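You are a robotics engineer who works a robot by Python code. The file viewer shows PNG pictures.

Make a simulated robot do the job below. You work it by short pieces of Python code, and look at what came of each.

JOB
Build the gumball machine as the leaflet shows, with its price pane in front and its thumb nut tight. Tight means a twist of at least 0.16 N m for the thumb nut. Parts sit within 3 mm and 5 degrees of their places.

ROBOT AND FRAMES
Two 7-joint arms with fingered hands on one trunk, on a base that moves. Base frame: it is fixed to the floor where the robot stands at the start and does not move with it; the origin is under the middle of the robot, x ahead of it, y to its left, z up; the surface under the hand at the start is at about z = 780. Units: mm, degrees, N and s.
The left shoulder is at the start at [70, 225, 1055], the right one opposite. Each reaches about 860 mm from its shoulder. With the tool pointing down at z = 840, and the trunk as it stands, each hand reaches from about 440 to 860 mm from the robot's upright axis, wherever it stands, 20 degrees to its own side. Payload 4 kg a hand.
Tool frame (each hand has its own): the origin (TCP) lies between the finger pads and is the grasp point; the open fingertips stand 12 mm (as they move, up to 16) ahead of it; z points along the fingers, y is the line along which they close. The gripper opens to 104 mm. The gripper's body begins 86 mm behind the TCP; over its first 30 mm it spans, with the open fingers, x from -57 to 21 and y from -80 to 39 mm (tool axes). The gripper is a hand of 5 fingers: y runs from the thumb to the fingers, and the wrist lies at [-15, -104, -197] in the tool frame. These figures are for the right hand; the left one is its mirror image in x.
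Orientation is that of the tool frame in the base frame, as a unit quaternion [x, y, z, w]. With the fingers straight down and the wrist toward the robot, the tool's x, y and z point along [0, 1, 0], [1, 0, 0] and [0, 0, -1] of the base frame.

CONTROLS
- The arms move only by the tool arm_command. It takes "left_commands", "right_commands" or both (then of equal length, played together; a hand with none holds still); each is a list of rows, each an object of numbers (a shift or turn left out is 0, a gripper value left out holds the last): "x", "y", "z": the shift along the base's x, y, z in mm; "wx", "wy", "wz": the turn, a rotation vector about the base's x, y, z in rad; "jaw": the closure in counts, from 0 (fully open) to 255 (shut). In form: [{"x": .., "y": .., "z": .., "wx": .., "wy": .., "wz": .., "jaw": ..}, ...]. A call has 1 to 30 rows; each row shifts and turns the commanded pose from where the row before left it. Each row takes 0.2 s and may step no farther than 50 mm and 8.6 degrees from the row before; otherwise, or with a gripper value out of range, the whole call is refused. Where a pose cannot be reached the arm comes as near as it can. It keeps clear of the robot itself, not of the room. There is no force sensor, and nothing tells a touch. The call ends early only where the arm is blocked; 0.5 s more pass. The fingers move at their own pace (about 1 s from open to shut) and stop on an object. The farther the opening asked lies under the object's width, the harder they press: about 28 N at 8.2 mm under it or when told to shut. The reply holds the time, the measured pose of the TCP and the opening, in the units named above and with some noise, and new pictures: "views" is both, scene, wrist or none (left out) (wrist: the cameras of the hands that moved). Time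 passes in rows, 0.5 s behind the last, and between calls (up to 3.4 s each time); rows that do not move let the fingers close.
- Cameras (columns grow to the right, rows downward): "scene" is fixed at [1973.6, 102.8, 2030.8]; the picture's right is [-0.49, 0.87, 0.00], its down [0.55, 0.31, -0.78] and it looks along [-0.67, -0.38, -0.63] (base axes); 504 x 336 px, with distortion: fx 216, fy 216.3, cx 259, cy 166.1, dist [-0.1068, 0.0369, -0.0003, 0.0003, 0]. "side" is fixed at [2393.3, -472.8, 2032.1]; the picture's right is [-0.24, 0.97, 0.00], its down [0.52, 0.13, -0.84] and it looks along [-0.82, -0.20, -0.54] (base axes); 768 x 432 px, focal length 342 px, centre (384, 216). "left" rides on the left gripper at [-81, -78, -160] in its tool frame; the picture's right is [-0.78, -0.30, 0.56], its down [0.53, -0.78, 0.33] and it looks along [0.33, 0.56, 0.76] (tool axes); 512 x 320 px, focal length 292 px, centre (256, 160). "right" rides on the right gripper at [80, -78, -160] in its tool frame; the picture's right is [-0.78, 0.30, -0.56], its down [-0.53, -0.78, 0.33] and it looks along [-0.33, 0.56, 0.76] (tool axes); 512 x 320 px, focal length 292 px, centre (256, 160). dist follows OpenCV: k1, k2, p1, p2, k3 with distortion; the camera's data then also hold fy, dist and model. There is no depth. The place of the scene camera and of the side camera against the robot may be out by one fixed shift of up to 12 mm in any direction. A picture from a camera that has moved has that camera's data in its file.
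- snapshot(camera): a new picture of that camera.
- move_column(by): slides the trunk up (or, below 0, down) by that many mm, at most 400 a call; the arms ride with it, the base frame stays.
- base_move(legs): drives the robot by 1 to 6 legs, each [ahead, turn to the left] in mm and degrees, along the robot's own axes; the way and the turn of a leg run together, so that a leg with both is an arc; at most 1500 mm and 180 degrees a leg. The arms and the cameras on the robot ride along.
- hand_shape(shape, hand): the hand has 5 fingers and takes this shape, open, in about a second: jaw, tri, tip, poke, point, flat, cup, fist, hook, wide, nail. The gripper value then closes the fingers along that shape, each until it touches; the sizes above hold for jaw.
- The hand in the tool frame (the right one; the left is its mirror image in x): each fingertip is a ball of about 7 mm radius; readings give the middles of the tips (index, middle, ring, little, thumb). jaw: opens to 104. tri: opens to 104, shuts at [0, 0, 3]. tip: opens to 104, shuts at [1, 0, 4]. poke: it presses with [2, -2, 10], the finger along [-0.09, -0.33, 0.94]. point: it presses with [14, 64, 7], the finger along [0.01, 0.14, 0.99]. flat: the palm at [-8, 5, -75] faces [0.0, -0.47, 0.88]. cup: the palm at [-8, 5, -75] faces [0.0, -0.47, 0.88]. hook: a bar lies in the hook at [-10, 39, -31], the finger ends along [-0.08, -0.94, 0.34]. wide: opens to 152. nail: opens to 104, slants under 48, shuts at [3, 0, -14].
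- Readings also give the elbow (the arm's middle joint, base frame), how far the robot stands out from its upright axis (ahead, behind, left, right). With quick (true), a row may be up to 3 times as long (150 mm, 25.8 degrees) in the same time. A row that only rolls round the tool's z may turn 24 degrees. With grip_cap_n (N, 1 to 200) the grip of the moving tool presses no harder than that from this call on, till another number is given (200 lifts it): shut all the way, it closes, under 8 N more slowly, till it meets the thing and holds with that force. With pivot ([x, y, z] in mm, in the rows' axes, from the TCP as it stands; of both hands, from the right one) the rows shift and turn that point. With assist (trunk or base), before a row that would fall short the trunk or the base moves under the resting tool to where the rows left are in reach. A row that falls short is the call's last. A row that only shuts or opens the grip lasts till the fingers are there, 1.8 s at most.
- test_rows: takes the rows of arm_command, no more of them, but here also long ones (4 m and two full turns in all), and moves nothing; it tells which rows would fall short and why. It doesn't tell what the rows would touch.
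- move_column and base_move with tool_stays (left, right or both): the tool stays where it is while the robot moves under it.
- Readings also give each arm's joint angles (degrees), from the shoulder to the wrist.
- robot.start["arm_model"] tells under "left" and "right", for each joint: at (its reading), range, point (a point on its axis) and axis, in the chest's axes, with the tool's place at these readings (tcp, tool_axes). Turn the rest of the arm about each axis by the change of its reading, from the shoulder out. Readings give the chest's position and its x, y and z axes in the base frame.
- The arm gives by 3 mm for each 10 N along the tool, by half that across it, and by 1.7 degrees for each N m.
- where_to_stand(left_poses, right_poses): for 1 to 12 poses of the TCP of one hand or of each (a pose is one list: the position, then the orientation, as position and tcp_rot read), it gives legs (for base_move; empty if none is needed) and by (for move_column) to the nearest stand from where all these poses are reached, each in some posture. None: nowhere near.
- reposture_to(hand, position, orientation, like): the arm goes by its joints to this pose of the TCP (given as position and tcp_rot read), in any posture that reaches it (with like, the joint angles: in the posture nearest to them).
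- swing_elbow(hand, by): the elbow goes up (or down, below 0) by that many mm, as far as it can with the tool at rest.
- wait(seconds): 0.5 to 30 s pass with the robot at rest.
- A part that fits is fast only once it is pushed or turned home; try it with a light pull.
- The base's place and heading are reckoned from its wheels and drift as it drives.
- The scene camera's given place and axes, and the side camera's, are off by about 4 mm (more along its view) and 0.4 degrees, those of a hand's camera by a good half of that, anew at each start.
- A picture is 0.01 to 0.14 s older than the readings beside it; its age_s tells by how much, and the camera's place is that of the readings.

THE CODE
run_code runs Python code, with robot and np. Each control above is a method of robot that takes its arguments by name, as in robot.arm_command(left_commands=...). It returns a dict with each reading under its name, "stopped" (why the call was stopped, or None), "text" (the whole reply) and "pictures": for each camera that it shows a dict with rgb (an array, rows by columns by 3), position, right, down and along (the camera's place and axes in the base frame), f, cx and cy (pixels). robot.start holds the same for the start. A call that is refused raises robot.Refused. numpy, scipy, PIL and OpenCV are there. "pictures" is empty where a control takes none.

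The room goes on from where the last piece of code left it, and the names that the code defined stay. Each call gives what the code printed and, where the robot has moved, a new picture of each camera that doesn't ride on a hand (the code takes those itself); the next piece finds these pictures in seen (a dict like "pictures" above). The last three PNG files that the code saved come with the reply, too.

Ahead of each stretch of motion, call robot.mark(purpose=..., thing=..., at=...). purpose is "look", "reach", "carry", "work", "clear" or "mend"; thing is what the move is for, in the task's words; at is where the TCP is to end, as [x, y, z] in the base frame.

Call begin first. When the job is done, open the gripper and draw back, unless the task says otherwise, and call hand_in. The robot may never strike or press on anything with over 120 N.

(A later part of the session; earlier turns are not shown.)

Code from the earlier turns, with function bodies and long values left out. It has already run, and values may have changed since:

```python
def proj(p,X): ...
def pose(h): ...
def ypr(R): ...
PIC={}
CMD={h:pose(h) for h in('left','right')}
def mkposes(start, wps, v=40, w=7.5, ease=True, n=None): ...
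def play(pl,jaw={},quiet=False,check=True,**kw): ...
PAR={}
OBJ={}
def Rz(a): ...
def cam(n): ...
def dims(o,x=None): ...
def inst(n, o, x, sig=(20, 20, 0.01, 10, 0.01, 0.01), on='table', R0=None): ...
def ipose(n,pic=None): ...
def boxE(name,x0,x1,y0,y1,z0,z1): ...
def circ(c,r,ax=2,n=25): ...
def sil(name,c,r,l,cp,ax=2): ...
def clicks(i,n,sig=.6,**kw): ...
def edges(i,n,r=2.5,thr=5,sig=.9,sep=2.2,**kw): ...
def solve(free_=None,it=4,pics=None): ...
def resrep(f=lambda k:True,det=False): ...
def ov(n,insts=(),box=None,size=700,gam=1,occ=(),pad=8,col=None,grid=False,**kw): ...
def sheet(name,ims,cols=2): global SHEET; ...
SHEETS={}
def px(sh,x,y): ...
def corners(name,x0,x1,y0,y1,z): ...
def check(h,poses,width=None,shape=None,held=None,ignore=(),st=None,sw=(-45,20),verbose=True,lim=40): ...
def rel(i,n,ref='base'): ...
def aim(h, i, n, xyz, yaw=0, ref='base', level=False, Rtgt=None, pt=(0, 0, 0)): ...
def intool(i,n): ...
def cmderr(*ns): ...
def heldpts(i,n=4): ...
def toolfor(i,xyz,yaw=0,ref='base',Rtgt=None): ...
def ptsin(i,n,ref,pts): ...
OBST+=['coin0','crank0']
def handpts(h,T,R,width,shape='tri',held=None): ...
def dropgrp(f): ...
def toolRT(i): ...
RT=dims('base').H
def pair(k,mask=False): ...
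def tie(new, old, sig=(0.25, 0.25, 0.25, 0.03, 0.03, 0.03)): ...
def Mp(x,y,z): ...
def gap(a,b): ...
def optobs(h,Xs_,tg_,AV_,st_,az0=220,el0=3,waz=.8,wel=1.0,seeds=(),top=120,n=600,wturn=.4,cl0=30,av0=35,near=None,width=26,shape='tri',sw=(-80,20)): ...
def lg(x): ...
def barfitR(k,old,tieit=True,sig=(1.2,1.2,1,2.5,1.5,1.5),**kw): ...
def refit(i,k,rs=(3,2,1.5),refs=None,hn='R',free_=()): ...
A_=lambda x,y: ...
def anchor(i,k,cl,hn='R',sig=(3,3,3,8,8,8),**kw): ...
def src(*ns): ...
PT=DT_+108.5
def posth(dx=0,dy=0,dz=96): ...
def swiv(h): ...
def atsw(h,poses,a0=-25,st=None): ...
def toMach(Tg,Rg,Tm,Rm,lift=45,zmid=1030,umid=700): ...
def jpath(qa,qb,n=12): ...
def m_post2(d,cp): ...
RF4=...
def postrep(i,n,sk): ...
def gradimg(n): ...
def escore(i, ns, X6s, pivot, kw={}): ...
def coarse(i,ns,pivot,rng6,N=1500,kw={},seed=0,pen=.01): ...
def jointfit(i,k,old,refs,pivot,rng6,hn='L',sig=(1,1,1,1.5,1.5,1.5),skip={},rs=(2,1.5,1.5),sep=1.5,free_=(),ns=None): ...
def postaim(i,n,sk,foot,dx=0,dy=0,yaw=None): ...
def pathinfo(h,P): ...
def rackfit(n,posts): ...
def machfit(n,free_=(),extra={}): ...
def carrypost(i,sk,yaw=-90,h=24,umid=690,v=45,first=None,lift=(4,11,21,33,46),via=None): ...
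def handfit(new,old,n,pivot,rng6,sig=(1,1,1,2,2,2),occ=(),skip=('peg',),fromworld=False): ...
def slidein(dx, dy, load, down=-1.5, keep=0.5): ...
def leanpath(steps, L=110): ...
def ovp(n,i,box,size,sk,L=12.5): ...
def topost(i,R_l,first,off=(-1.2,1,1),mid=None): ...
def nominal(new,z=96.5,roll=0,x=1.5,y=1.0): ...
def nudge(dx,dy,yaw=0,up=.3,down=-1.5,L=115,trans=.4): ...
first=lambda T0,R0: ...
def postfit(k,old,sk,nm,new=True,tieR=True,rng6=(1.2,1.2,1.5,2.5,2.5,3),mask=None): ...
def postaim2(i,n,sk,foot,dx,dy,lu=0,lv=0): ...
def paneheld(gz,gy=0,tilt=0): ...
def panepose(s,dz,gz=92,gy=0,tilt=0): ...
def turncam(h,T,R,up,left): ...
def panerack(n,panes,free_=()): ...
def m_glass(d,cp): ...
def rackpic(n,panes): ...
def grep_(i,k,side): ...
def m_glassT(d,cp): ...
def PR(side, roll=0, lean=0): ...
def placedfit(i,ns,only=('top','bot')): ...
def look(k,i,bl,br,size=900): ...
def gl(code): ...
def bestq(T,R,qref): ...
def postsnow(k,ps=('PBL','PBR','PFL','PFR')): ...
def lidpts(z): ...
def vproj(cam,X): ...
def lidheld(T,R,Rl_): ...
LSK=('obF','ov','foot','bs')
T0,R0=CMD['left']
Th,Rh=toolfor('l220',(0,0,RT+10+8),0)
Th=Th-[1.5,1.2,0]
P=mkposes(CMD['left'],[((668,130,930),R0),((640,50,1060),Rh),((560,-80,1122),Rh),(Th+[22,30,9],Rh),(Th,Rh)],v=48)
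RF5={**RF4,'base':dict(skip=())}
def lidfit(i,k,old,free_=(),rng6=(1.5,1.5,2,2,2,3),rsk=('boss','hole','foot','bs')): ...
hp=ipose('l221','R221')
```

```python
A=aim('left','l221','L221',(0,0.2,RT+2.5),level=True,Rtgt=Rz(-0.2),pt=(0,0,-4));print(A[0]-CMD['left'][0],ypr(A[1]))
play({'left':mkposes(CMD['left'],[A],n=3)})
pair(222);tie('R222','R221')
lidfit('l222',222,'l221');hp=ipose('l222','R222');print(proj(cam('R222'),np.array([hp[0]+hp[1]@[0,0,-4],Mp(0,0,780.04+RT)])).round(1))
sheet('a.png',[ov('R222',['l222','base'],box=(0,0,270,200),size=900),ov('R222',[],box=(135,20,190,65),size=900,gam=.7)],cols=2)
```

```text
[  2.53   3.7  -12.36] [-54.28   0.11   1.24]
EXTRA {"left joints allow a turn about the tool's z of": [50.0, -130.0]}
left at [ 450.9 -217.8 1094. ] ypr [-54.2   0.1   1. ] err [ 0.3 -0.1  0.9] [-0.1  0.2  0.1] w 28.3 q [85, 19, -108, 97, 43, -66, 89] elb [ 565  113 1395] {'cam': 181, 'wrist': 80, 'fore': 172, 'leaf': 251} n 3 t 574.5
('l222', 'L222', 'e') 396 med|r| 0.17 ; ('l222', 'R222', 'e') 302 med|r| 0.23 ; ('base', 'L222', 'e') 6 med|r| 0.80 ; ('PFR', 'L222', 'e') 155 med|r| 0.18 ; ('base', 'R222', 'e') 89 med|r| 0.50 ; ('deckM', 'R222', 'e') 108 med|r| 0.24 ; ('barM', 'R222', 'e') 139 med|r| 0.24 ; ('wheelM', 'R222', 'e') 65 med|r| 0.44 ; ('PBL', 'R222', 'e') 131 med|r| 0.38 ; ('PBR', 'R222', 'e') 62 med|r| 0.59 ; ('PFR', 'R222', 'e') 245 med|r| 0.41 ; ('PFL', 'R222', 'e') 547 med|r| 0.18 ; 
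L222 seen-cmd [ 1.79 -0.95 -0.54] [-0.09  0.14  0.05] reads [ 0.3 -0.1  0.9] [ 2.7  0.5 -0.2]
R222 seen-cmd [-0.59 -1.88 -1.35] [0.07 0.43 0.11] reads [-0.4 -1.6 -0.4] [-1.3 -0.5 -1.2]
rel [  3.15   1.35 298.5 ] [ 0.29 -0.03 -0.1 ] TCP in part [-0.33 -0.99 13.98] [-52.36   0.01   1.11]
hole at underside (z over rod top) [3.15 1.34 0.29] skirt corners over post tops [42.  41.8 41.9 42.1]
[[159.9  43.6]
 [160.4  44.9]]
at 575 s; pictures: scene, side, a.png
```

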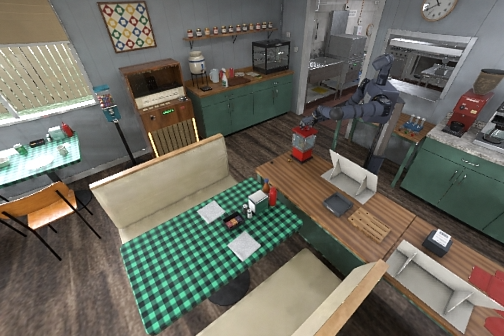

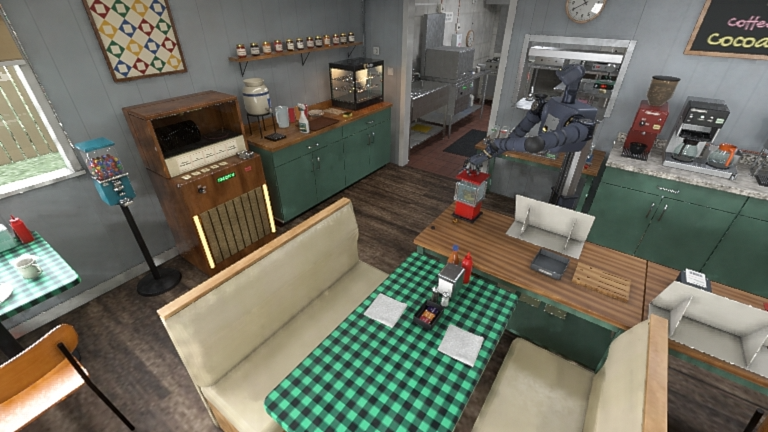

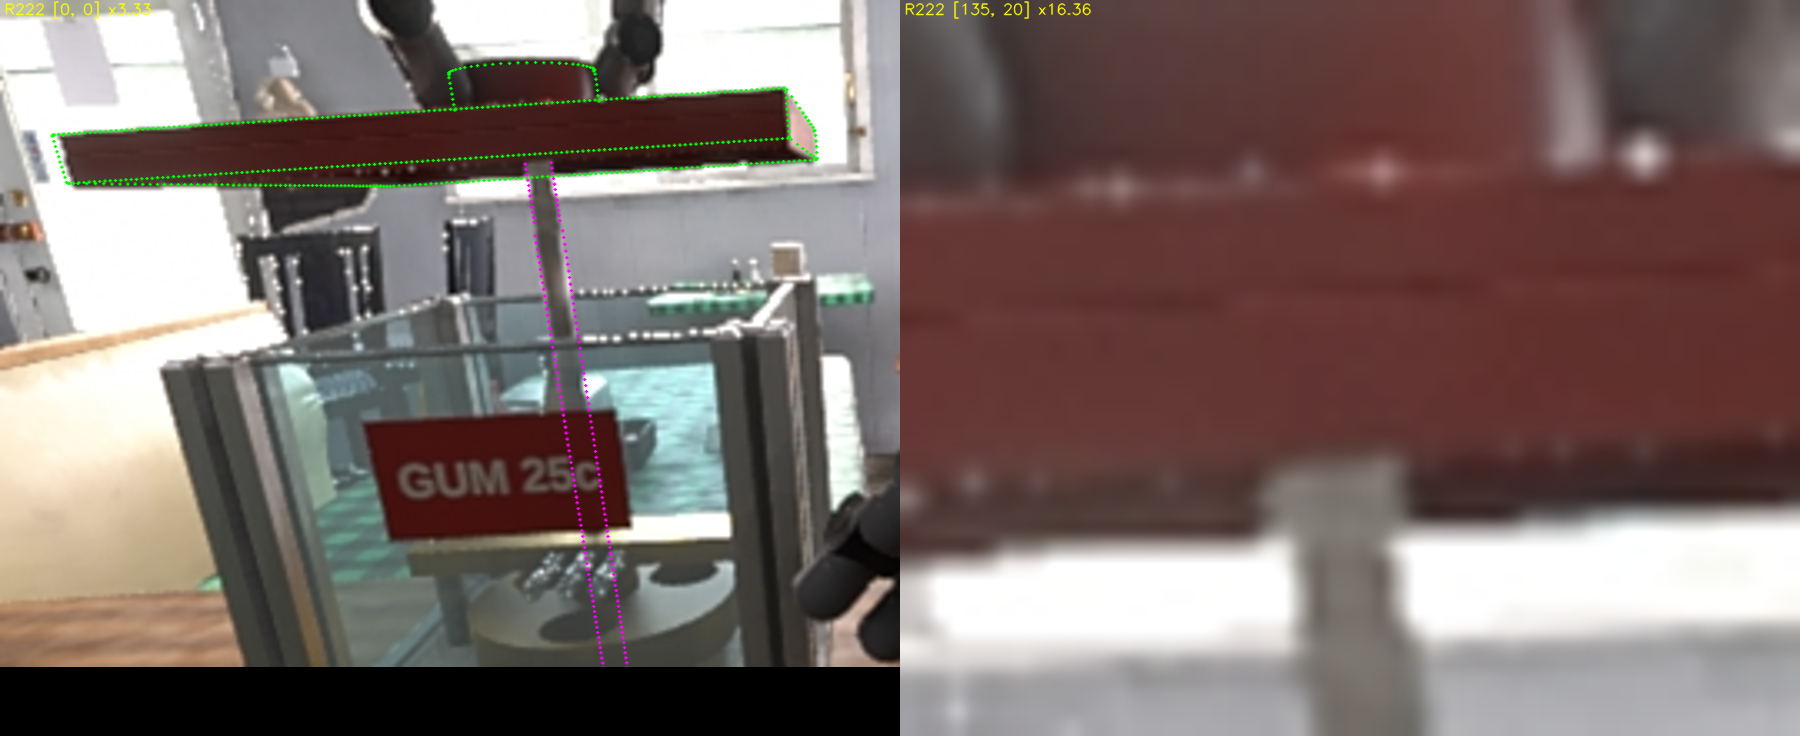

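```python
A=aim('left','l222','L222',(0.1,0.1,RT+1.0),level=True,Rtgt=Rz(0),pt=(0,0,-4));print(A[0]-CMD['left'][0],ypr(A[1]))
play({'left':[A]})
pair(223);tie('R223','R222')
lidfit('l223',223,'l222');hp=ipose('l223','R223');print(proj(cam('R223'),np.array([hp[0]+hp[1]@[0,0,-4],Mp(0,0,780.04+RT)])).round(1))
sheet('a.png',[ov('R223',['l223','base'],box=(0,0,270,200),size=900),ov('L223',['l223','PFR','deckM'],box=(200,80,500,320),size=900)],cols=2)
```

```text
[-3.09 -1.15 -0.29] [-54.57   0.02   1.27]
EXTRA {"left joints allow a turn about the tool's z of": [50.0, -130.0]}
left at [ 448.6 -217.9 1094.1] ypr [-54.8   0.    1.2] err [1.1 1.  1.2] [-0.1  0.1 -0.2] w 28.3 q [85, 19, -108, 97, 43, -66, 88] elb [ 561  111 1394] {'cam': 182, 'wrist': 80, 'fore': 173, 'leaf': 251} n 1 t 575.2
('l223', 'L223', 'e') 394 med|r| 0.16 ; ('l223', 'R223', 'e') 319 med|r| 0.27 ; ('base', 'L223', 'e') 32 med|r| 0.19 ; ('PFR', 'L223', 'e') 138 med|r| 0.22 ; ('PFL', 'L223', 'e') 5 med|r| 1.08 ; ('base', 'R223', 'e') 90 med|r| 0.60 ; ('deckM', 'R223', 'e') 107 med|r| 0.28 ; ('barM', 'R223', 'e') 138 med|r| 0.26 ; ('wheelM', 'R223', 'e') 62 med|r| 0.40 ; ('PBL', 'R223', 'e') 128 med|r| 0.31 ; ('PBR', 'R223', 'e') 62 med|r| 0.59 ; ('PFR', 'R223', 'e') 251 med|r| 0.43 ; ('PFL', 'R223', 'e') 544 med|r| 0.18 ; 
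L223 seen-cmd [ 1.13  0.6  -0.32] [-0.15  0.09 -0.14] reads [1.1 1.  1.2] [0.8 1.2 0.1]
R223 seen-cmd [-0.6  -1.82 -1.33] [0.08 0.44 0.12] reads [-0.4 -1.6 -0.4] [-1.3 -0.5 -1.2]
rel [ -0.64   1.61 298.45] [-0.15  0.03 -0.12] TCP in part [-0.3  -1.   13.96] [-52.4    0.01   1.21]
hole at underside (z over rod top) [-0.64  1.6   0.24] skirt corners over post tops [42.1 41.8 41.7 42. ]
[[158.4  43.5]
 [160.5  44.9]]
at 575 s; pictures: scene, side, a.png
```

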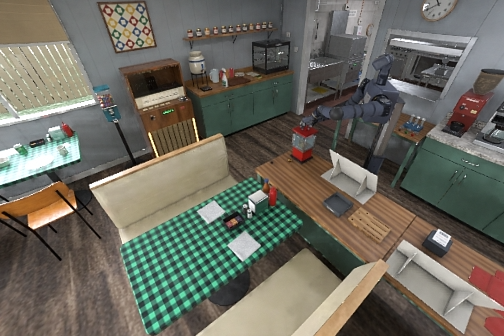

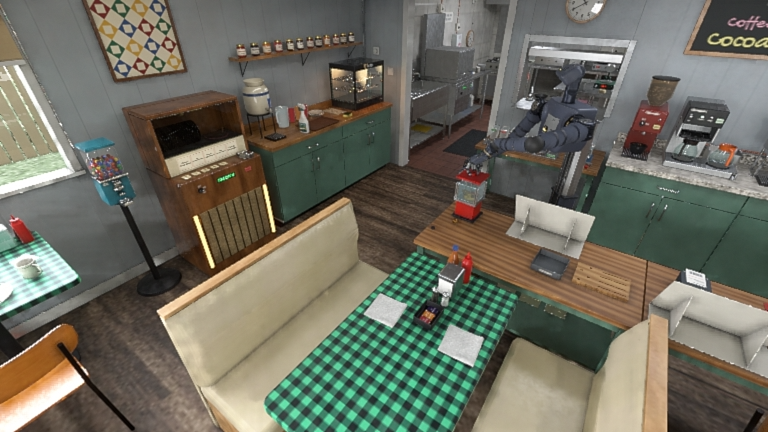

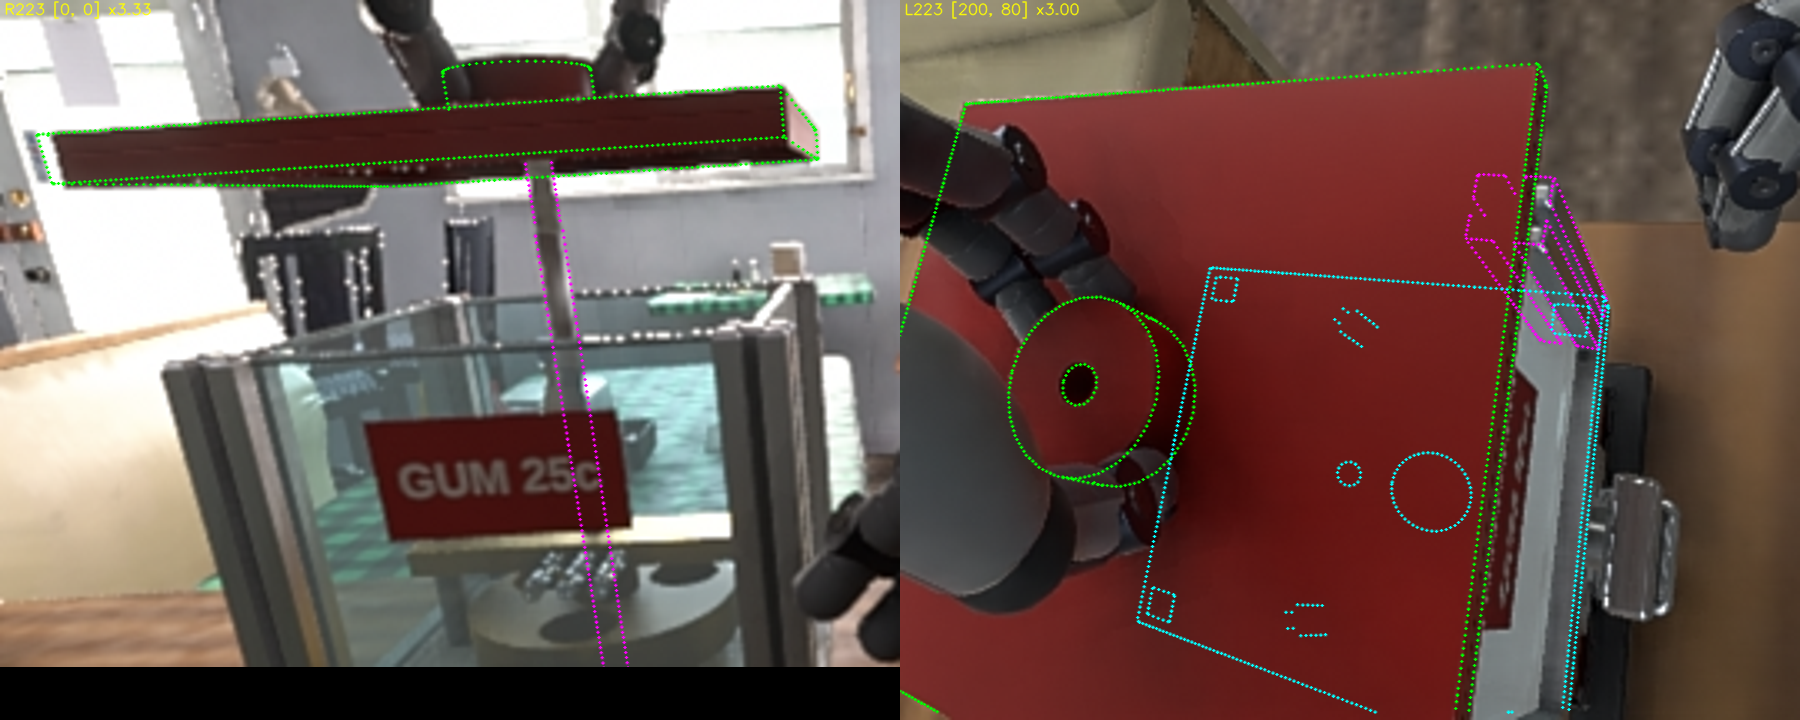

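```python
sheet('a.png',[ov('R223',['l223'],box=(0,30,40,70),size=450),ov('R223',['l223'],box=(215,20,255,60),size=450),ov('L223',['PFR','deckM'],box=(395,130,455,210),size=450),ov('L222',['PFR','deckM'],box=(395,130,455,210),size=450),
ov('R223',[],box=(0,30,40,70),size=450),ov('R223',[],box=(215,20,255,60),size=450),ov('L223',[],box=(395,130,455,210),size=450),ov('L222',[],box=(395,130,455,210),size=450),
ov('R222',['l222'],box=(0,30,40,70),size=450),ov('R222',['l222'],box=(215,20,255,60),size=450),ov('R223',['PFL'],box=(40,95,80,135),size=450),ov('R223',['PFR'],box=(208,80,248,120),size=450)],cols=4)
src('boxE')
```

```text
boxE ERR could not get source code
at 575 s; pictures: a.png
```

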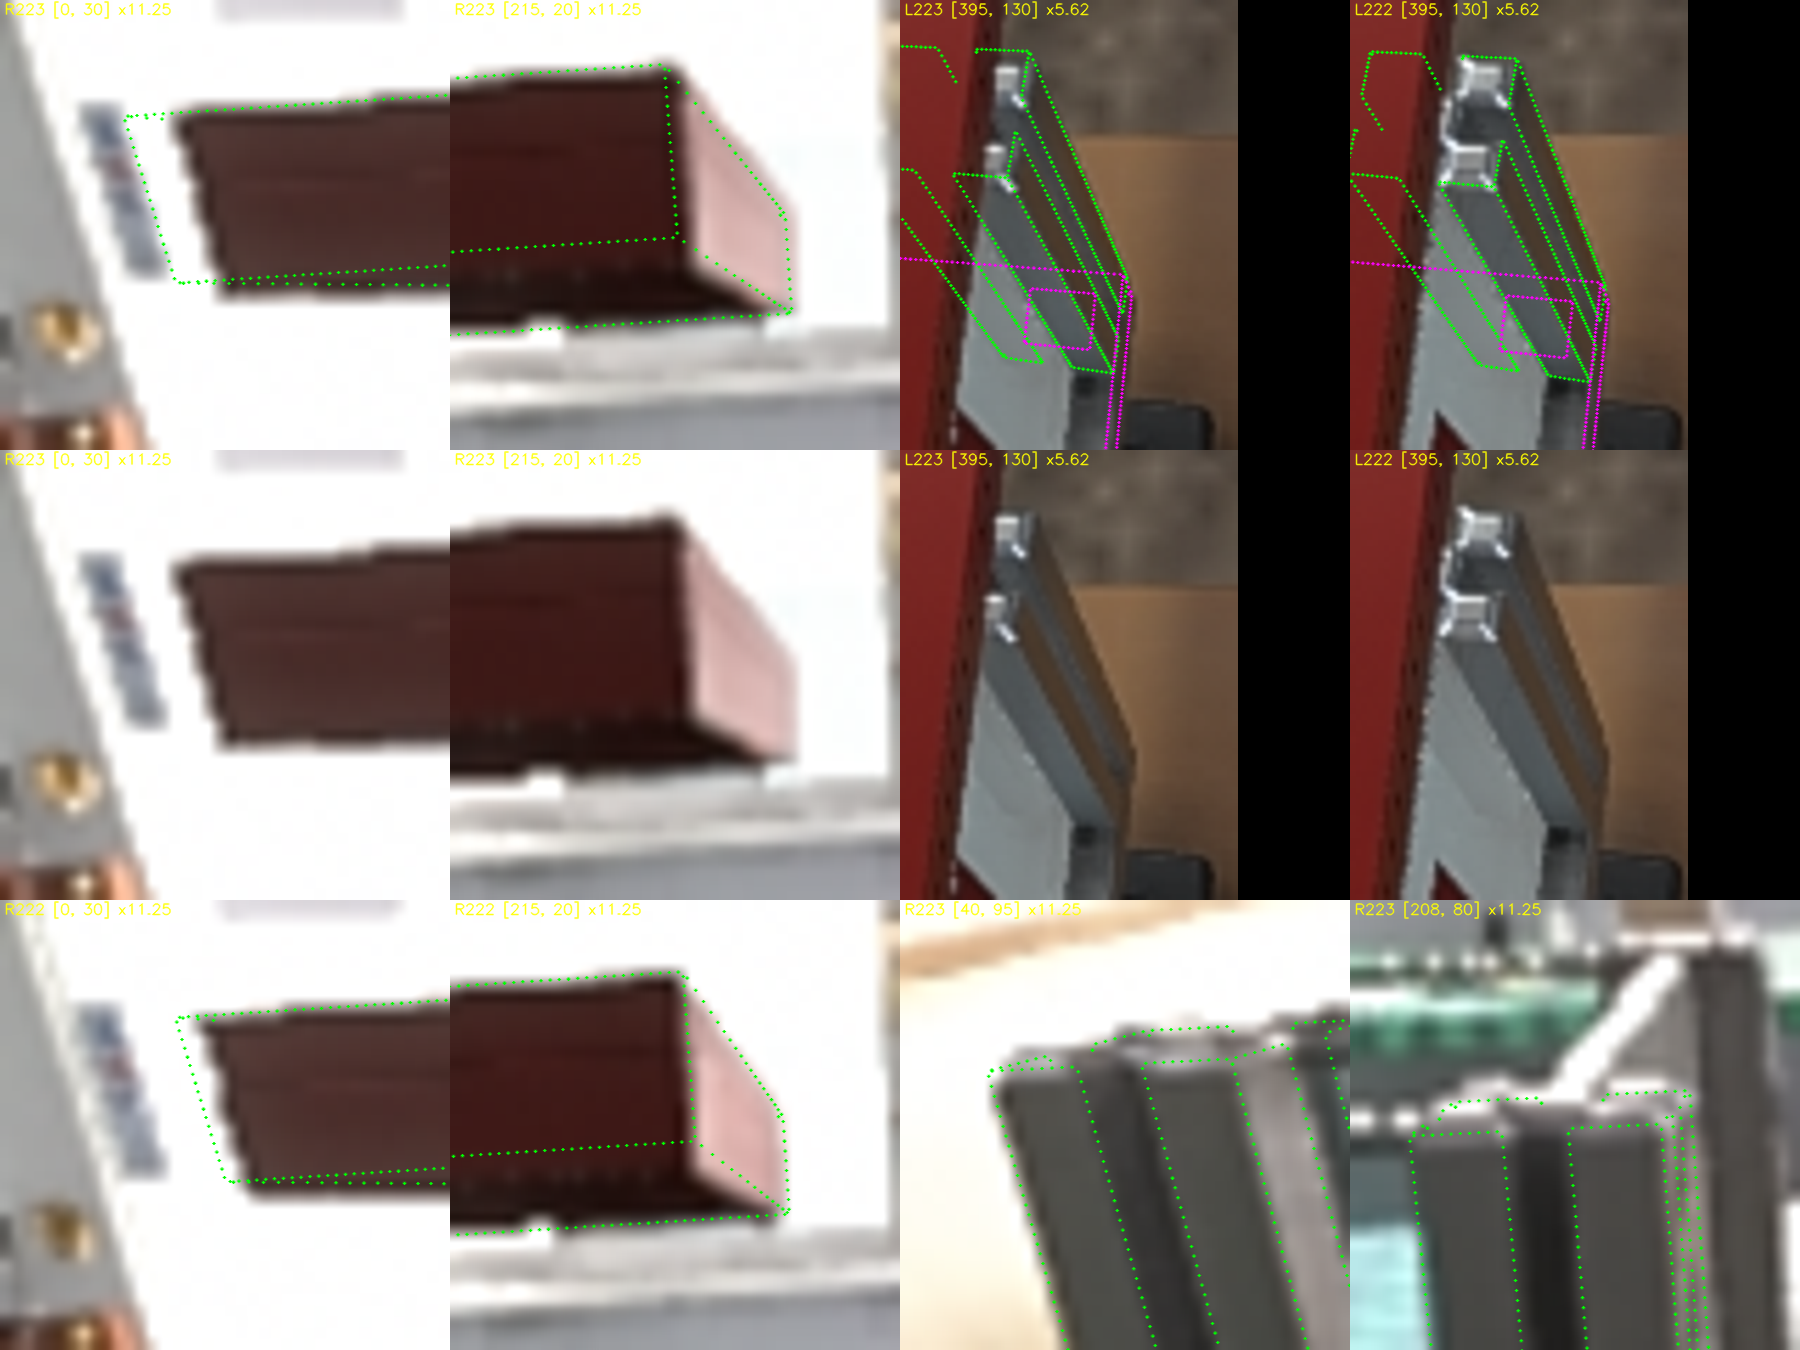

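```python
def m_lid(d,cp):
    e={**boxE('o',-d.a,d.a,-d.a,d.a,-d.t,0),'boss':circ((0,0,d.bh),d.br),'foot':circ((0,0,0),d.br),'hole':circ((0,0,d.bh),d.r,n=13),**sil('bs',(0,0,0),d.br,d.bh,cp)}
    return dict(e=e,b=[(-d.a,d.a,-d.a,d.a,-d.t,0),(0,0,d.br,(0,d.bh))],p={**corners('t',-d.a,d.a,-d.a,d.a,0),**corners('b',-d.a,d.a,-d.a,d.a,-d.t),'hole':(0,0,d.bh),'uhole':(0,0,-4)})
OBJ['lid']['fn']=m_lid;print(corners('t',-1,1,-1,1,0));print(px('a.png',172,116),px('a.png',680,66))
dropgrp(lambda k:k[0]=='lid0' and k[1] not in('L217','L219'))
PAR['d_lid']['x'][1]=11.5;PAR['d_lid']['m'][:]=[80,11.5,20,16,4.6];PAR['d_lid']['s'][:]=[.4,1,.3,.5,.2]
clicks('l223','R223',sig=.35,tFL=(14.4,39.6),bFL=(18.7,56.3),tFR=(235.0,25.3),bFR=(236.3,42.8),tBR=(245.4,38.3),bBR=(245.5,47.2))
clicks('l222','R222',sig=.35,tFL=(16.6,40.0),bFL=(21.2,56.3),tFR=(235.4,25.8),bFR=(236.2,43.4),tBR=(244.0,38.6),bBR=(244.6,47.6))
clicks('l221','R221',sig=.3,uhole=(161.4,27.8))
for k in (221,222,223):
    ns=['L%d'%k,'R%d'%k];i='l%d'%k;occ=[i]+list(OBST)
    solve(['p_'+i,*['pic_'+n for n in ns]],pics=ns,it=3)
    for r_ in (2.5,2,1.5):
        edges(i,ns[0],r=r_,sep=1.5,skip=LSK);edges(i,ns[1],r=r_,sep=1.5,skip=('boss','hole','foot'))
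        edges('PFR',ns[0],r=r_,occ=[i],skip=('peg',),sep=1.5);edges('deckM',ns[0],r=r_,occ=[i,'PFR','PFL'],only=('obF',),sep=0.1);edges('base',ns[0],r=r_,occ=[i,'PFR','PFL','deckM','crankM','bodyM'],sep=0.1,skip=('rod','thr','otF'))
        solve(['p_'+i,*['pic_'+n for n in ns]]+(['d_lid'] if k==223 else []),pics=ns,it=2)
    print(k,'rel',*[a.round(2) for a in rel(i,ns[0])],'TCP in part',*[a.round(2) for a in intool(i,ns[0])]);cmderr(ns[0]);resrep(lambda q:q[1] in ns and (q[0]==i or q[1][0]=='L'))
print(dims('lid'));resrep(lambda k:k[0]=='l223',det=True)
sheet('a.png',[ov('R223',['l223'],box=(0,30,40,70),size=450),ov('R223',['l223'],box=(215,20,255,60),size=450),ov('L223',['PFR','deckM'],box=(395,130,455,210),size=450),ov('R223',['l223','base'],box=(125,10,195,80),size=450)],cols=4)
```

```text
{'tFR': (-1, -1, 0), 'tFL': (-1, 1, 0), 'tBR': (1, -1, 0), 'tBL': (1, 1, 0)}
Traceback (most recent call last):
  File "code449", line 5, in <module>
    OBJ['lid']['fn']=m_lid;print(corners('t',-1,1,-1,1,0));print(px('a.png',172,116),px('a.png',680,66))
                                                                 ~~^^^^^^^^^^^^^^^^^
KeyError: 'a.png'
at 575 s; pictures: none, as the robot has not moved
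```

```python
print(list(SHEETS.keys())[-5:]);kk=list(SHEETS.keys())[-1]
for kk in SHEETS:
    if kk.startswith('a'): print(kk,px(kk,172,116),px(kk,680,66))
dropgrp(lambda k:k[0]=='lid0' and k[1] not in('L217','L219'))
PAR['d_lid']['x'][1]=11.5;PAR['d_lid']['m'][:]=[80,11.5,20,16,4.6];PAR['d_lid']['s'][:]=[.4,1,.3,.5,.2]
clicks('l223','R223',sig=.35,tFL=(14.4,39.6),bFL=(18.7,56.3),tFR=(235.0,25.3),bFR=(236.3,42.8),tBR=(245.4,38.3),bBR=(245.5,47.2))
clicks('l222','R222',sig=.35,tFL=(16.6,40.0),bFL=(21.2,56.3),tFR=(235.4,25.8),bFR=(236.2,43.4),tBR=(244.0,38.6),bBR=(244.6,47.6))
clicks('l221','R221',sig=.3,uhole=(161.4,27.8))
for k in (221,222,223):
    ns=['L%d'%k,'R%d'%k];i='l%d'%k;occ=[i]+list(OBST)
    solve(['p_'+i,*['pic_'+n for n in ns]],pics=ns,it=3)
    for r_ in (2.5,2,1.5):
        edges(i,ns[0],r=r_,sep=1.5,skip=LSK);edges(i,ns[1],r=r_,sep=1.5,skip=('boss','hole','foot'))
        edges('PFR',ns[0],r=r_,occ=[i],skip=('peg',),sep=1.5);edges('deckM',ns[0],r=r_,occ=[i,'PFR','PFL'],only=('obF',),sep=0.1);edges('base',ns[0],r=r_,occ=[i,'PFR','PFL','deckM','crankM','bodyM'],sep=0.1,skip=('rod','thr','otF'))
        solve(['p_'+i,*['pic_'+n for n in ns]]+(['d_lid'] if k==223 else []),pics=ns,it=2)
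    print(k,'rel',*[a.round(2) for a in rel(i,ns[0])],'TCP in part',*[a.round(2) for a in intool(i,ns[0])]);cmderr(ns[0]);resrep(lambda q:q[1] in ns and (q[0]==i or q[1][0]=='L'))
print(dims('lid'));resrep(lambda k:k[0]=='l223',det=True)
sheet('a.png',[ov('R223',['l223'],box=(0,30,40,70),size=450),ov('R223',['l223'],box=(215,20,255,60),size=450),ov('L223',['PFR','deckM'],box=(395,130,455,210),size=450),ov('R223',['l223','base'],box=(125,10,195,80),size=450)],cols=4)
```

```text
['a', 'b', 'c', 'z']
a (14.833333333333334, 39.855555555555554) (234.98888888888888, 25.41111111111111)
221 rel [ -2.3   -4.06 312.91] [-0.69  0.41  0.09] TCP in part [-0.51 -1.01 14.27] [-51.85  -0.39   0.77]
L221 seen-cmd [-1.42 -2.51  1.8 ] [0.26 0.18 0.13] reads [-2.5 -1.9  1.9] [-1.5 -1.8  2.8]
('l221', 'L221', 'e') 394 med|r| 0.17 ; ('l221', 'R221', 'e') 461 med|r| 0.17 ; ('base', 'L221', 'e') 51 med|r| 0.19 ; ('PFR', 'L221', 'e') 115 med|r| 0.13 ; ('PFL', 'L221', 'e') 1 med|r| 1.59 ; ('l221', 'R221', 'c') 2 med|r| 0.55 ; ('deckM', 'L221', 'e') 60 med|r| 0.24 ; 
222 rel [  3.42   1.12 299.26] [ 0.32 -0.51 -0.02] TCP in part [-0.4  -0.81 14.26] [-52.44  -0.28   0.7 ]
L222 seen-cmd [ 1.87 -1.02  0.5 ] [-0.03  0.15 -0.01] reads [ 0.3 -0.1  0.9] [ 2.7  0.5 -0.2]
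('l222', 'L222', 'e') 396 med|r| 0.18 ; ('l222', 'R222', 'e') 394 med|r| 0.24 ; ('base', 'L222', 'e') 51 med|r| 0.20 ; ('PFR', 'L222', 'e') 148 med|r| 0.18 ; ('l222', 'R222', 'c') 12 med|r| 0.23 ; ('deckM', 'L222', 'e') 63 med|r| 0.33 ; 
223 rel [ -0.25   0.21 299.29] [-0.13 -0.47 -0.01] TCP in part [ 0.18 -0.83 13.58] [-52.52  -0.31   0.78]
L223 seen-cmd [ 1.83 -0.7   0.14] [-0.05  0.12 -0.23] reads [1.1 1.  1.2] [0.8 1.2 0.1]
('l223', 'L223', 'e') 396 med|r| 0.16 ; ('l223', 'R223', 'e') 400 med|r| 0.20 ; ('base', 'L223', 'e') 51 med|r| 0.18 ; ('PFR', 'L223', 'e') 133 med|r| 0.15 ; ('PFL', 'L223', 'e') 5 med|r| 0.55 ; ('l223', 'R223', 'c') 12 med|r| 0.23 ; ('deckM', 'L223', 'e') 64 med|r| 0.46 ; 
{'a': np.float64(79.48951168742883), 't': np.float64(11.503144959387702), 'br': np.float64(19.864888486729864), 'bh': np.float64(16.909087130935585), 'r': np.float64(4.654996796125011)}
('l223', 'L223', 'e') {'otF': (0.02, 151), 'otB': (0.19, 16), 'otR': (-0.01, 125), 'otL': (0.05, 47), 'boss': (-0.12, 31), 'hole': (-0.03, 26)}
('l223', 'R223', 'e') {'otF': (-0.07, 136), 'otR': (-0.28, 8), 'obF': (0.15, 103), 'obB': (-0.14, 81), 'obR': (-0.34, 4), 'obL': (0.08, 40), 'ovFR': (0.04, 9), 'ovFL': (-0.38, 9), 'ovBR': (-0.1, 4), 'bsa': (1.32, 3), 'bsb': (-1.11, 3)}
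('l223', 'R223', 'c') 12 med|r| 0.23 [-0.6 -0.2  0.4  0.1  0.1  0.1  0.1  0.2 -0.4 -0.9  0.1  0.3];
at 575 s; pictures: a.png
```

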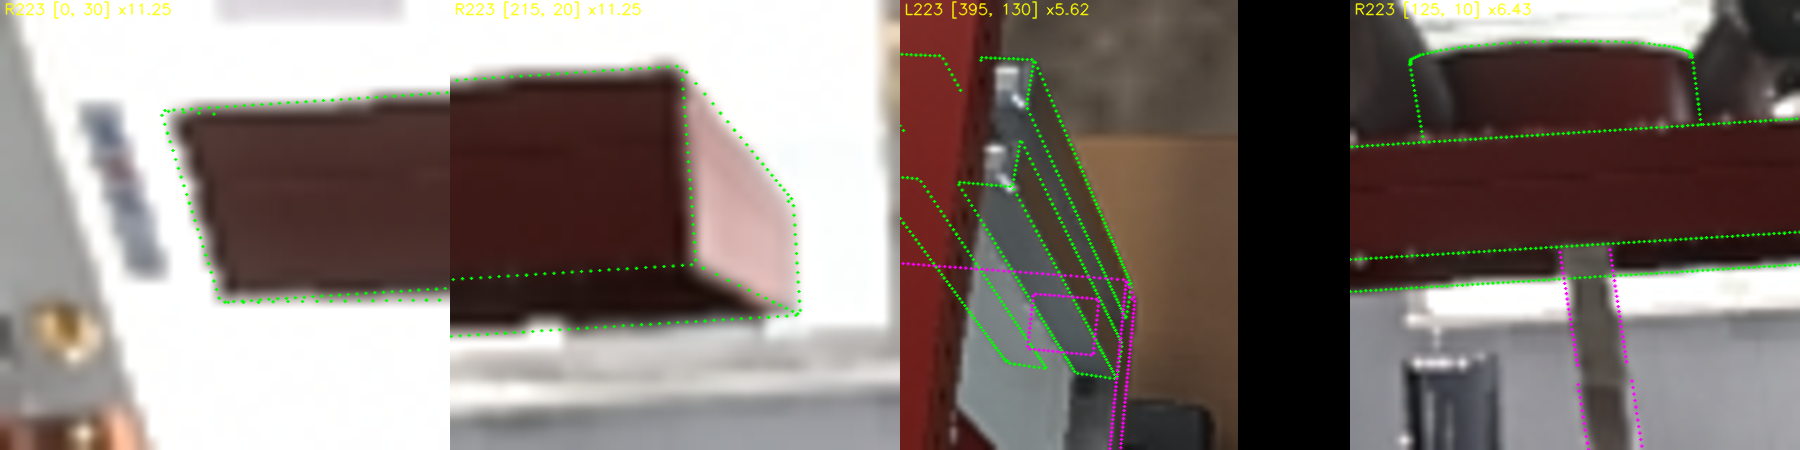

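```python
T0,R0=CMD['left']
play({'left':[(T0+[0.1,-0.1,-3],R0),(T0+[0.1,-0.1,-6],R0)]})
def lidfit(i,k,old,dz0=0):
    ns=['L%d'%k,'R%d'%k];T,R=toolRT(old);dropgrp(lambda q:q[0]==i);inst(i,'lid',[*T,0,0,0],(1.5,1.5,2,2,2,2),on='@L%d'%k,R0=R);occ=[i]+list(OBST);PP=['pic_'+n for n in ns]
    for r_ in (4,2.5,2):
        edges(i,ns[0],r=r_,sep=1.5,skip=LSK);solve(['p_'+i],it=2,pics=ns[:1])
    for r_ in (5,4,3,2,1.5):
        edges(i,ns[0],r=min(r_,2),sep=1.5,skip=LSK);edges(i,ns[1],r=r_,sep=1.5,skip=('boss','hole','foot','bs','obB','obL'),occ=['PFL','PFR'])
        edges('PFR',ns[0],r=r_,occ=[i],skip=('peg',),sep=1.5);edges('deckM',ns[0],r=r_,occ=[i,'PFR','PFL'],only=('obF',),sep=0.1);edges('base',ns[0],r=r_,occ=[i,'PFR','PFL','deckM','crankM','bodyM'],sep=0.1,skip=('rod','thr','otF'))
        for j,kw in RF4.items(): edges(j,ns[1],r=min(r_,2),occ=[q for q in occ if q!=j],**kw)
        solve(['p_'+i,*PP],it=2,pics=ns)
    resrep(lambda q:q[1] in ns and q[0]==i,det=True);cmderr(ns[0]);print('rel',*[a.round(2) for a in rel(i,ns[0])],'TCP in part',*[a.round(2) for a in intool(i,ns[0])])
    print('hole at underside (z over rod top)',ptsin(i,ns[0],'base',[(0,0,-4.7)])[0]-[0,0,RT],'skirt corners over post tops',(ptsin(i,ns[0],'base',[(x,y,-11.5) for x,y in((-80,-80),(-80,80),(80,80),(80,-80))])[:,2]-PT).round(1))
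pair(224);tie('R224','R223');lidfit('l224',224,'l223')
sheet('a.png',[ov('R224',['l224','base'],box=(0,0,270,200),size=900),ov('L224',['l224','PFR'],box=(200,80,500,320),size=900)],cols=2)
```

```text
EXTRA {"left joints allow a turn about the tool's z of": [50.0, -130.0]}
left at [ 448.1 -217.8 1087.3] ypr [-54.8   0.    1.2] err [0.5 1.2 0.4] [-0.1  0.1 -0.2] w 28.3 q [84, 19, -108, 97, 42, -66, 88] elb [ 563  117 1392] {'cam': 177, 'wrist': 74, 'fore': 167, 'leaf': 245} n 2 t 576.0
('l224', 'L224', 'e') {'otF': (0.02, 151), 'otB': (0.1, 16), 'otR': (-0.01, 123), 'otL': (-0.02, 46), 'boss': (-0.01, 31), 'hole': (0.06, 26)}
('l224', 'R224', 'e') {'otF': (-0.19, 138), 'otR': (0.18, 6), 'obF': (1.25, 88), 'obR': (0.34, 1), 'ovFR': (0.1, 9), 'ovFL': (-0.56, 9), 'ovBR': (-0.03, 4)}

L224 seen-cmd [ 2.01 -0.19 -1.05] [-0.04  0.17 -0.2 ] reads [0.5 1.2 0.4] [1.2 0.7 0.5]
rel [ -0.17   0.61 292.15] [-0.02 -0.01 -0.13] TCP in part [ 0.24 -0.85 13.53] [-52.59  -0.15   1.19]
hole at underside (z over rod top) [-0.17  0.6  -5.76] skirt corners over post tops [34.3 33.9 33.9 34.3]
at 576 s; pictures: scene, side, a.png
```

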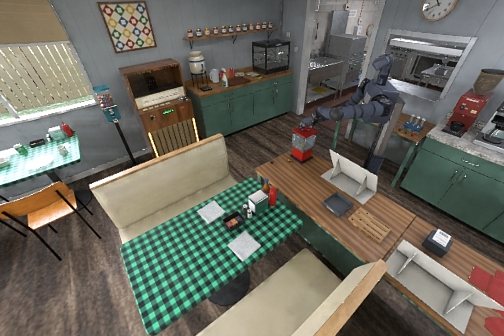

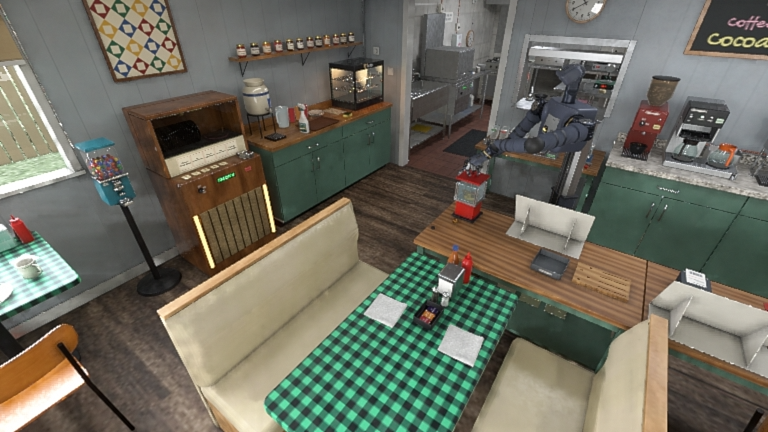

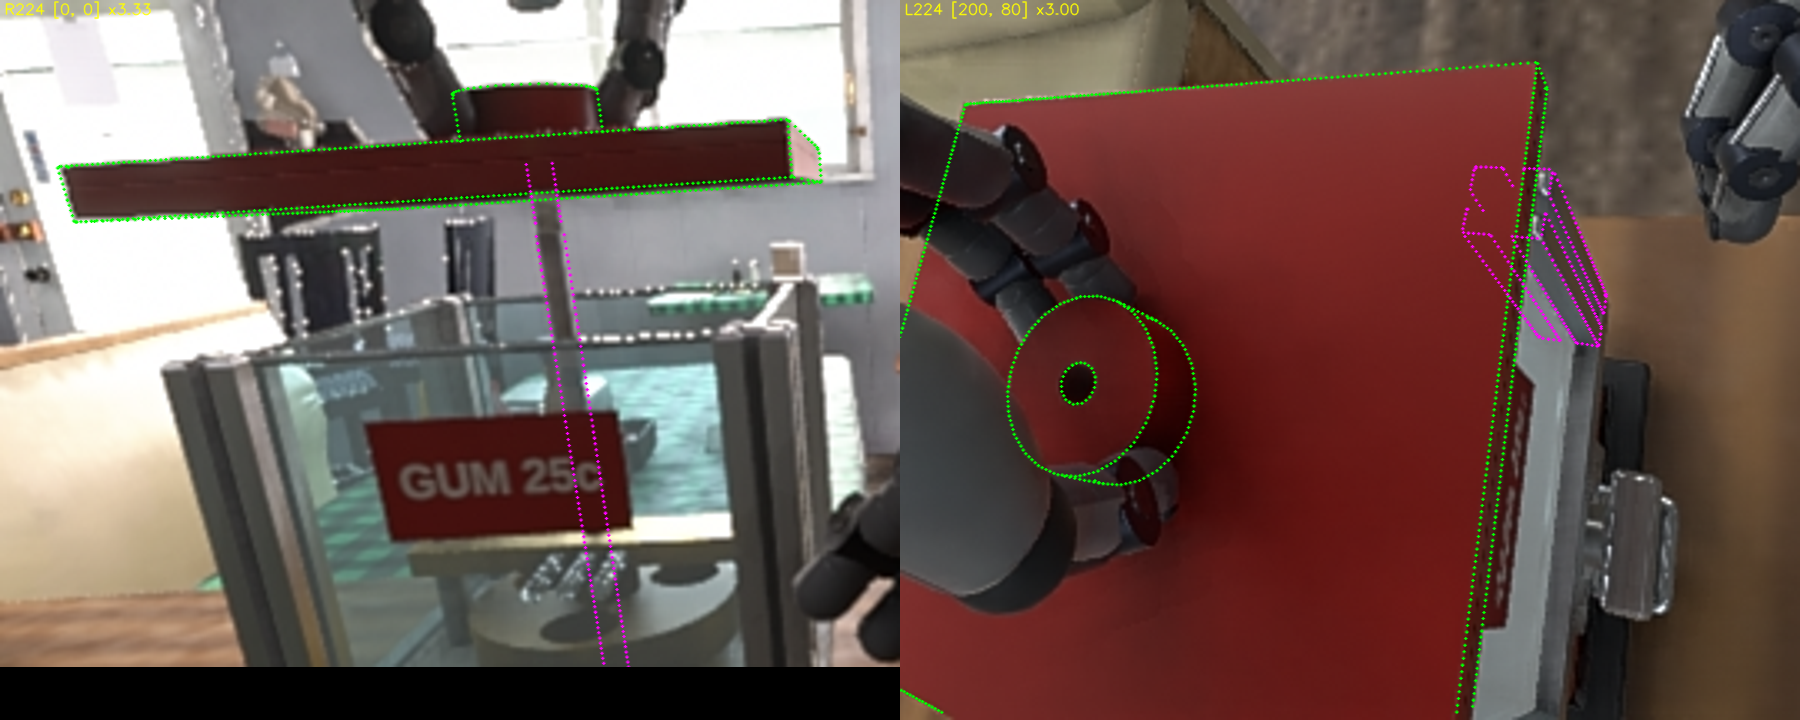

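```python
T0,R0=CMD['left']
play({'left':[(T0+[0.1,-0.5,-z],R0) for z in (6,12,16,20)]})
pair(225);tie('R225','R224');lidfit('l225',225,'l224')
sheet('a.png',[ov('R225',['l225','base'],box=(0,0,270,200),size=900),ov('L225',['l225','PFR'],box=(200,80,500,320),size=900)],cols=2)
```

```text
EXTRA {"left joints allow a turn about the tool's z of": [50.0, -120.0]}
left at [ 448.5 -219.7 1069.8] ypr [-54.8   0.1   1.1] err [ 0.8 -0.2  2.9] [-0.2  0.  -0.2] w 28.3 q [83, 18, -110, 95, 40, -64, 90] elb [ 559  113 1385] {'cam': 162, 'wrist': 57, 'fore': 151, 'leaf': 234} n 4 t 577.3
('l225', 'L225', 'e') {'otF': (0.03, 152), 'otB': (0.05, 16), 'otR': (0.02, 123), 'otL': (-0.0, 46), 'boss': (0.04, 33), 'hole': (0.39, 20)}
('l225', 'R225', 'e') {'obF': (0.01, 133), 'obR': (-0.01, 4), 'ovFR': (0.14, 8), 'ovFL': (-0.48, 9), 'ovBR': (-0.46, 4)}

L225 seen-cmd [ 2.11 -0.94  1.73] [-0.13  0.15 -0.22] reads [ 0.8 -0.2  2.9] [1.7 1.6 3.3]
rel [ -0.    -0.55 275.31] [ 0.05  0.1  -0.07] TCP in part [ 0.3  -0.92 13.15] [-52.68   0.04   1.2 ]
hole at underside (z over rod top) [ -0.01  -0.55 -22.6 ] skirt corners over post tops [17.5 17.3 17.  17.2]
at 577 s; pictures: scene, side, a.png
```

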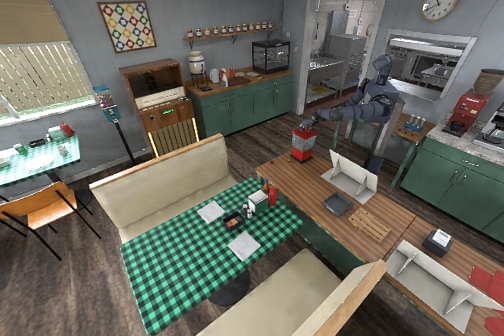

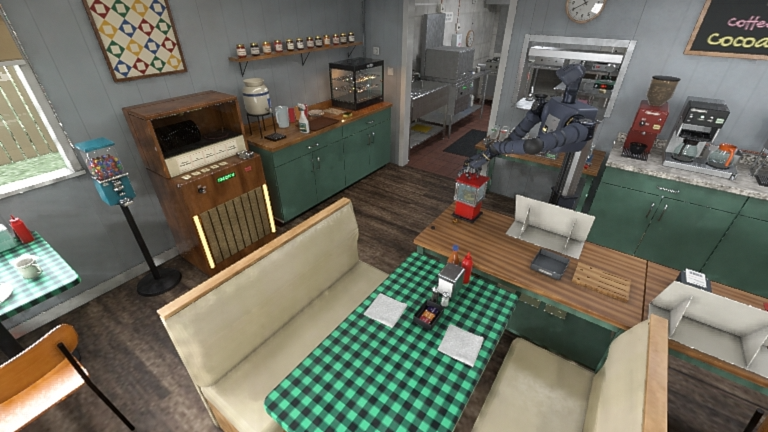

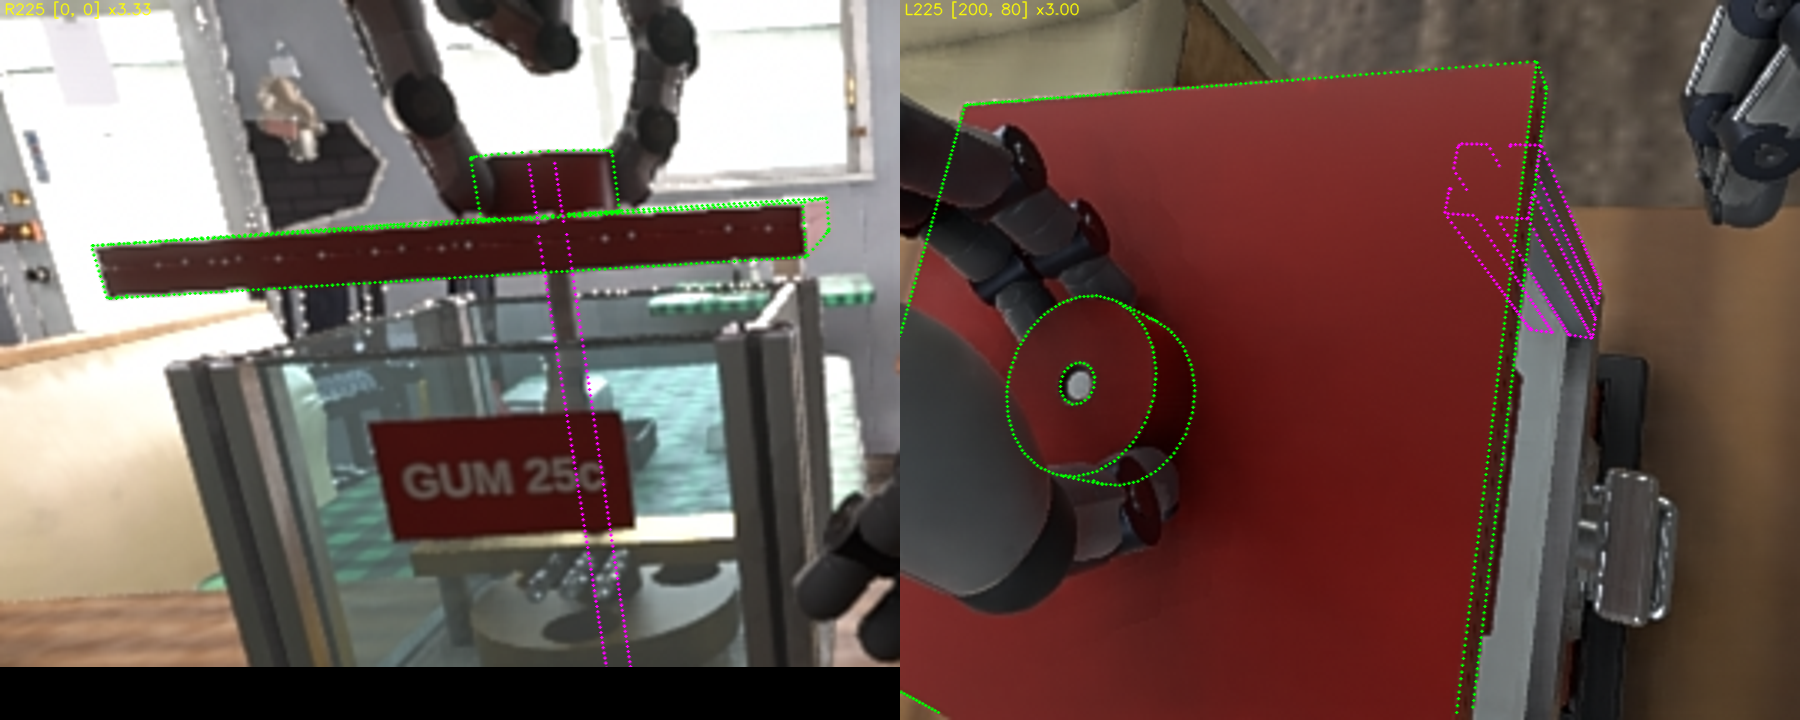

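```python
sheet('a.png',[ov('L225',[],box=(247,196,271,220),size=600),ov('L225',['l225','base'],box=(247,196,271,220),size=600),ov('L224',[],box=(247,196,271,220),size=600),
 ov('R224',[],box=(200,190,260,250),size=600),ov('R225',[],box=(200,190,260,250),size=600),ov('R225',[],box=(100,260,280,320),size=600)],cols=3)
import cv2
def shift(a,b,box):
    x0,y0,x1,y1=box;A_=cv2.cvtColor(PIC[a]['rgb'],cv2.COLOR_RGB2GRAY).astype(np.float32);B_=cv2.cvtColor(PIC[b]['rgb'],cv2.COLOR_RGB2GRAY).astype(np.float32)
    W_=np.eye(2,3,dtype=np.float32);m=np.zeros(A_.shape,np.uint8);m[y0:y1,x0:x1]=1
    t=A_[y0:y1,x0:x1];W_[0,2],W_[1,2]=x0,y0
    try: c,W_=cv2.findTransformECC(t,B_,W_,cv2.MOTION_TRANSLATION,(3,50,1e-5),None,1);return (W_[:,2]-[x0,y0]).round(2),round(c,3)
    except Exception as e: return 'fail'
for nm,bx in (('bg',(380,20,500,110)),('label',(105,120,195,170)),('crank',(130,255,215,310)),('PFL top',(45,112,85,140)),('base',(105,300,140,320))): print(nm,shift('R224','R225',bx),shift('R215','R224',bx))
```

```text
bg (array([-0.06,  0.26]), 0.983) (array([ 0.04, -0.06]), 0.996)
label (array([ 0.74, -0.08]), 0.987) (array([-0.3,  0.1]), 0.992)
crank (array([ 0.14, -0.32]), 0.841) (array([0.26, 0.29]), 0.867)
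PFL top (array([1.19, 0.11]), 0.995) (array([-0.02,  1.6 ]), 0.999)
base (array([ 0.62, -0.51]), 0.991) (array([-0.18,  0.06]), 0.989)
at 577 s; pictures: a.png
```

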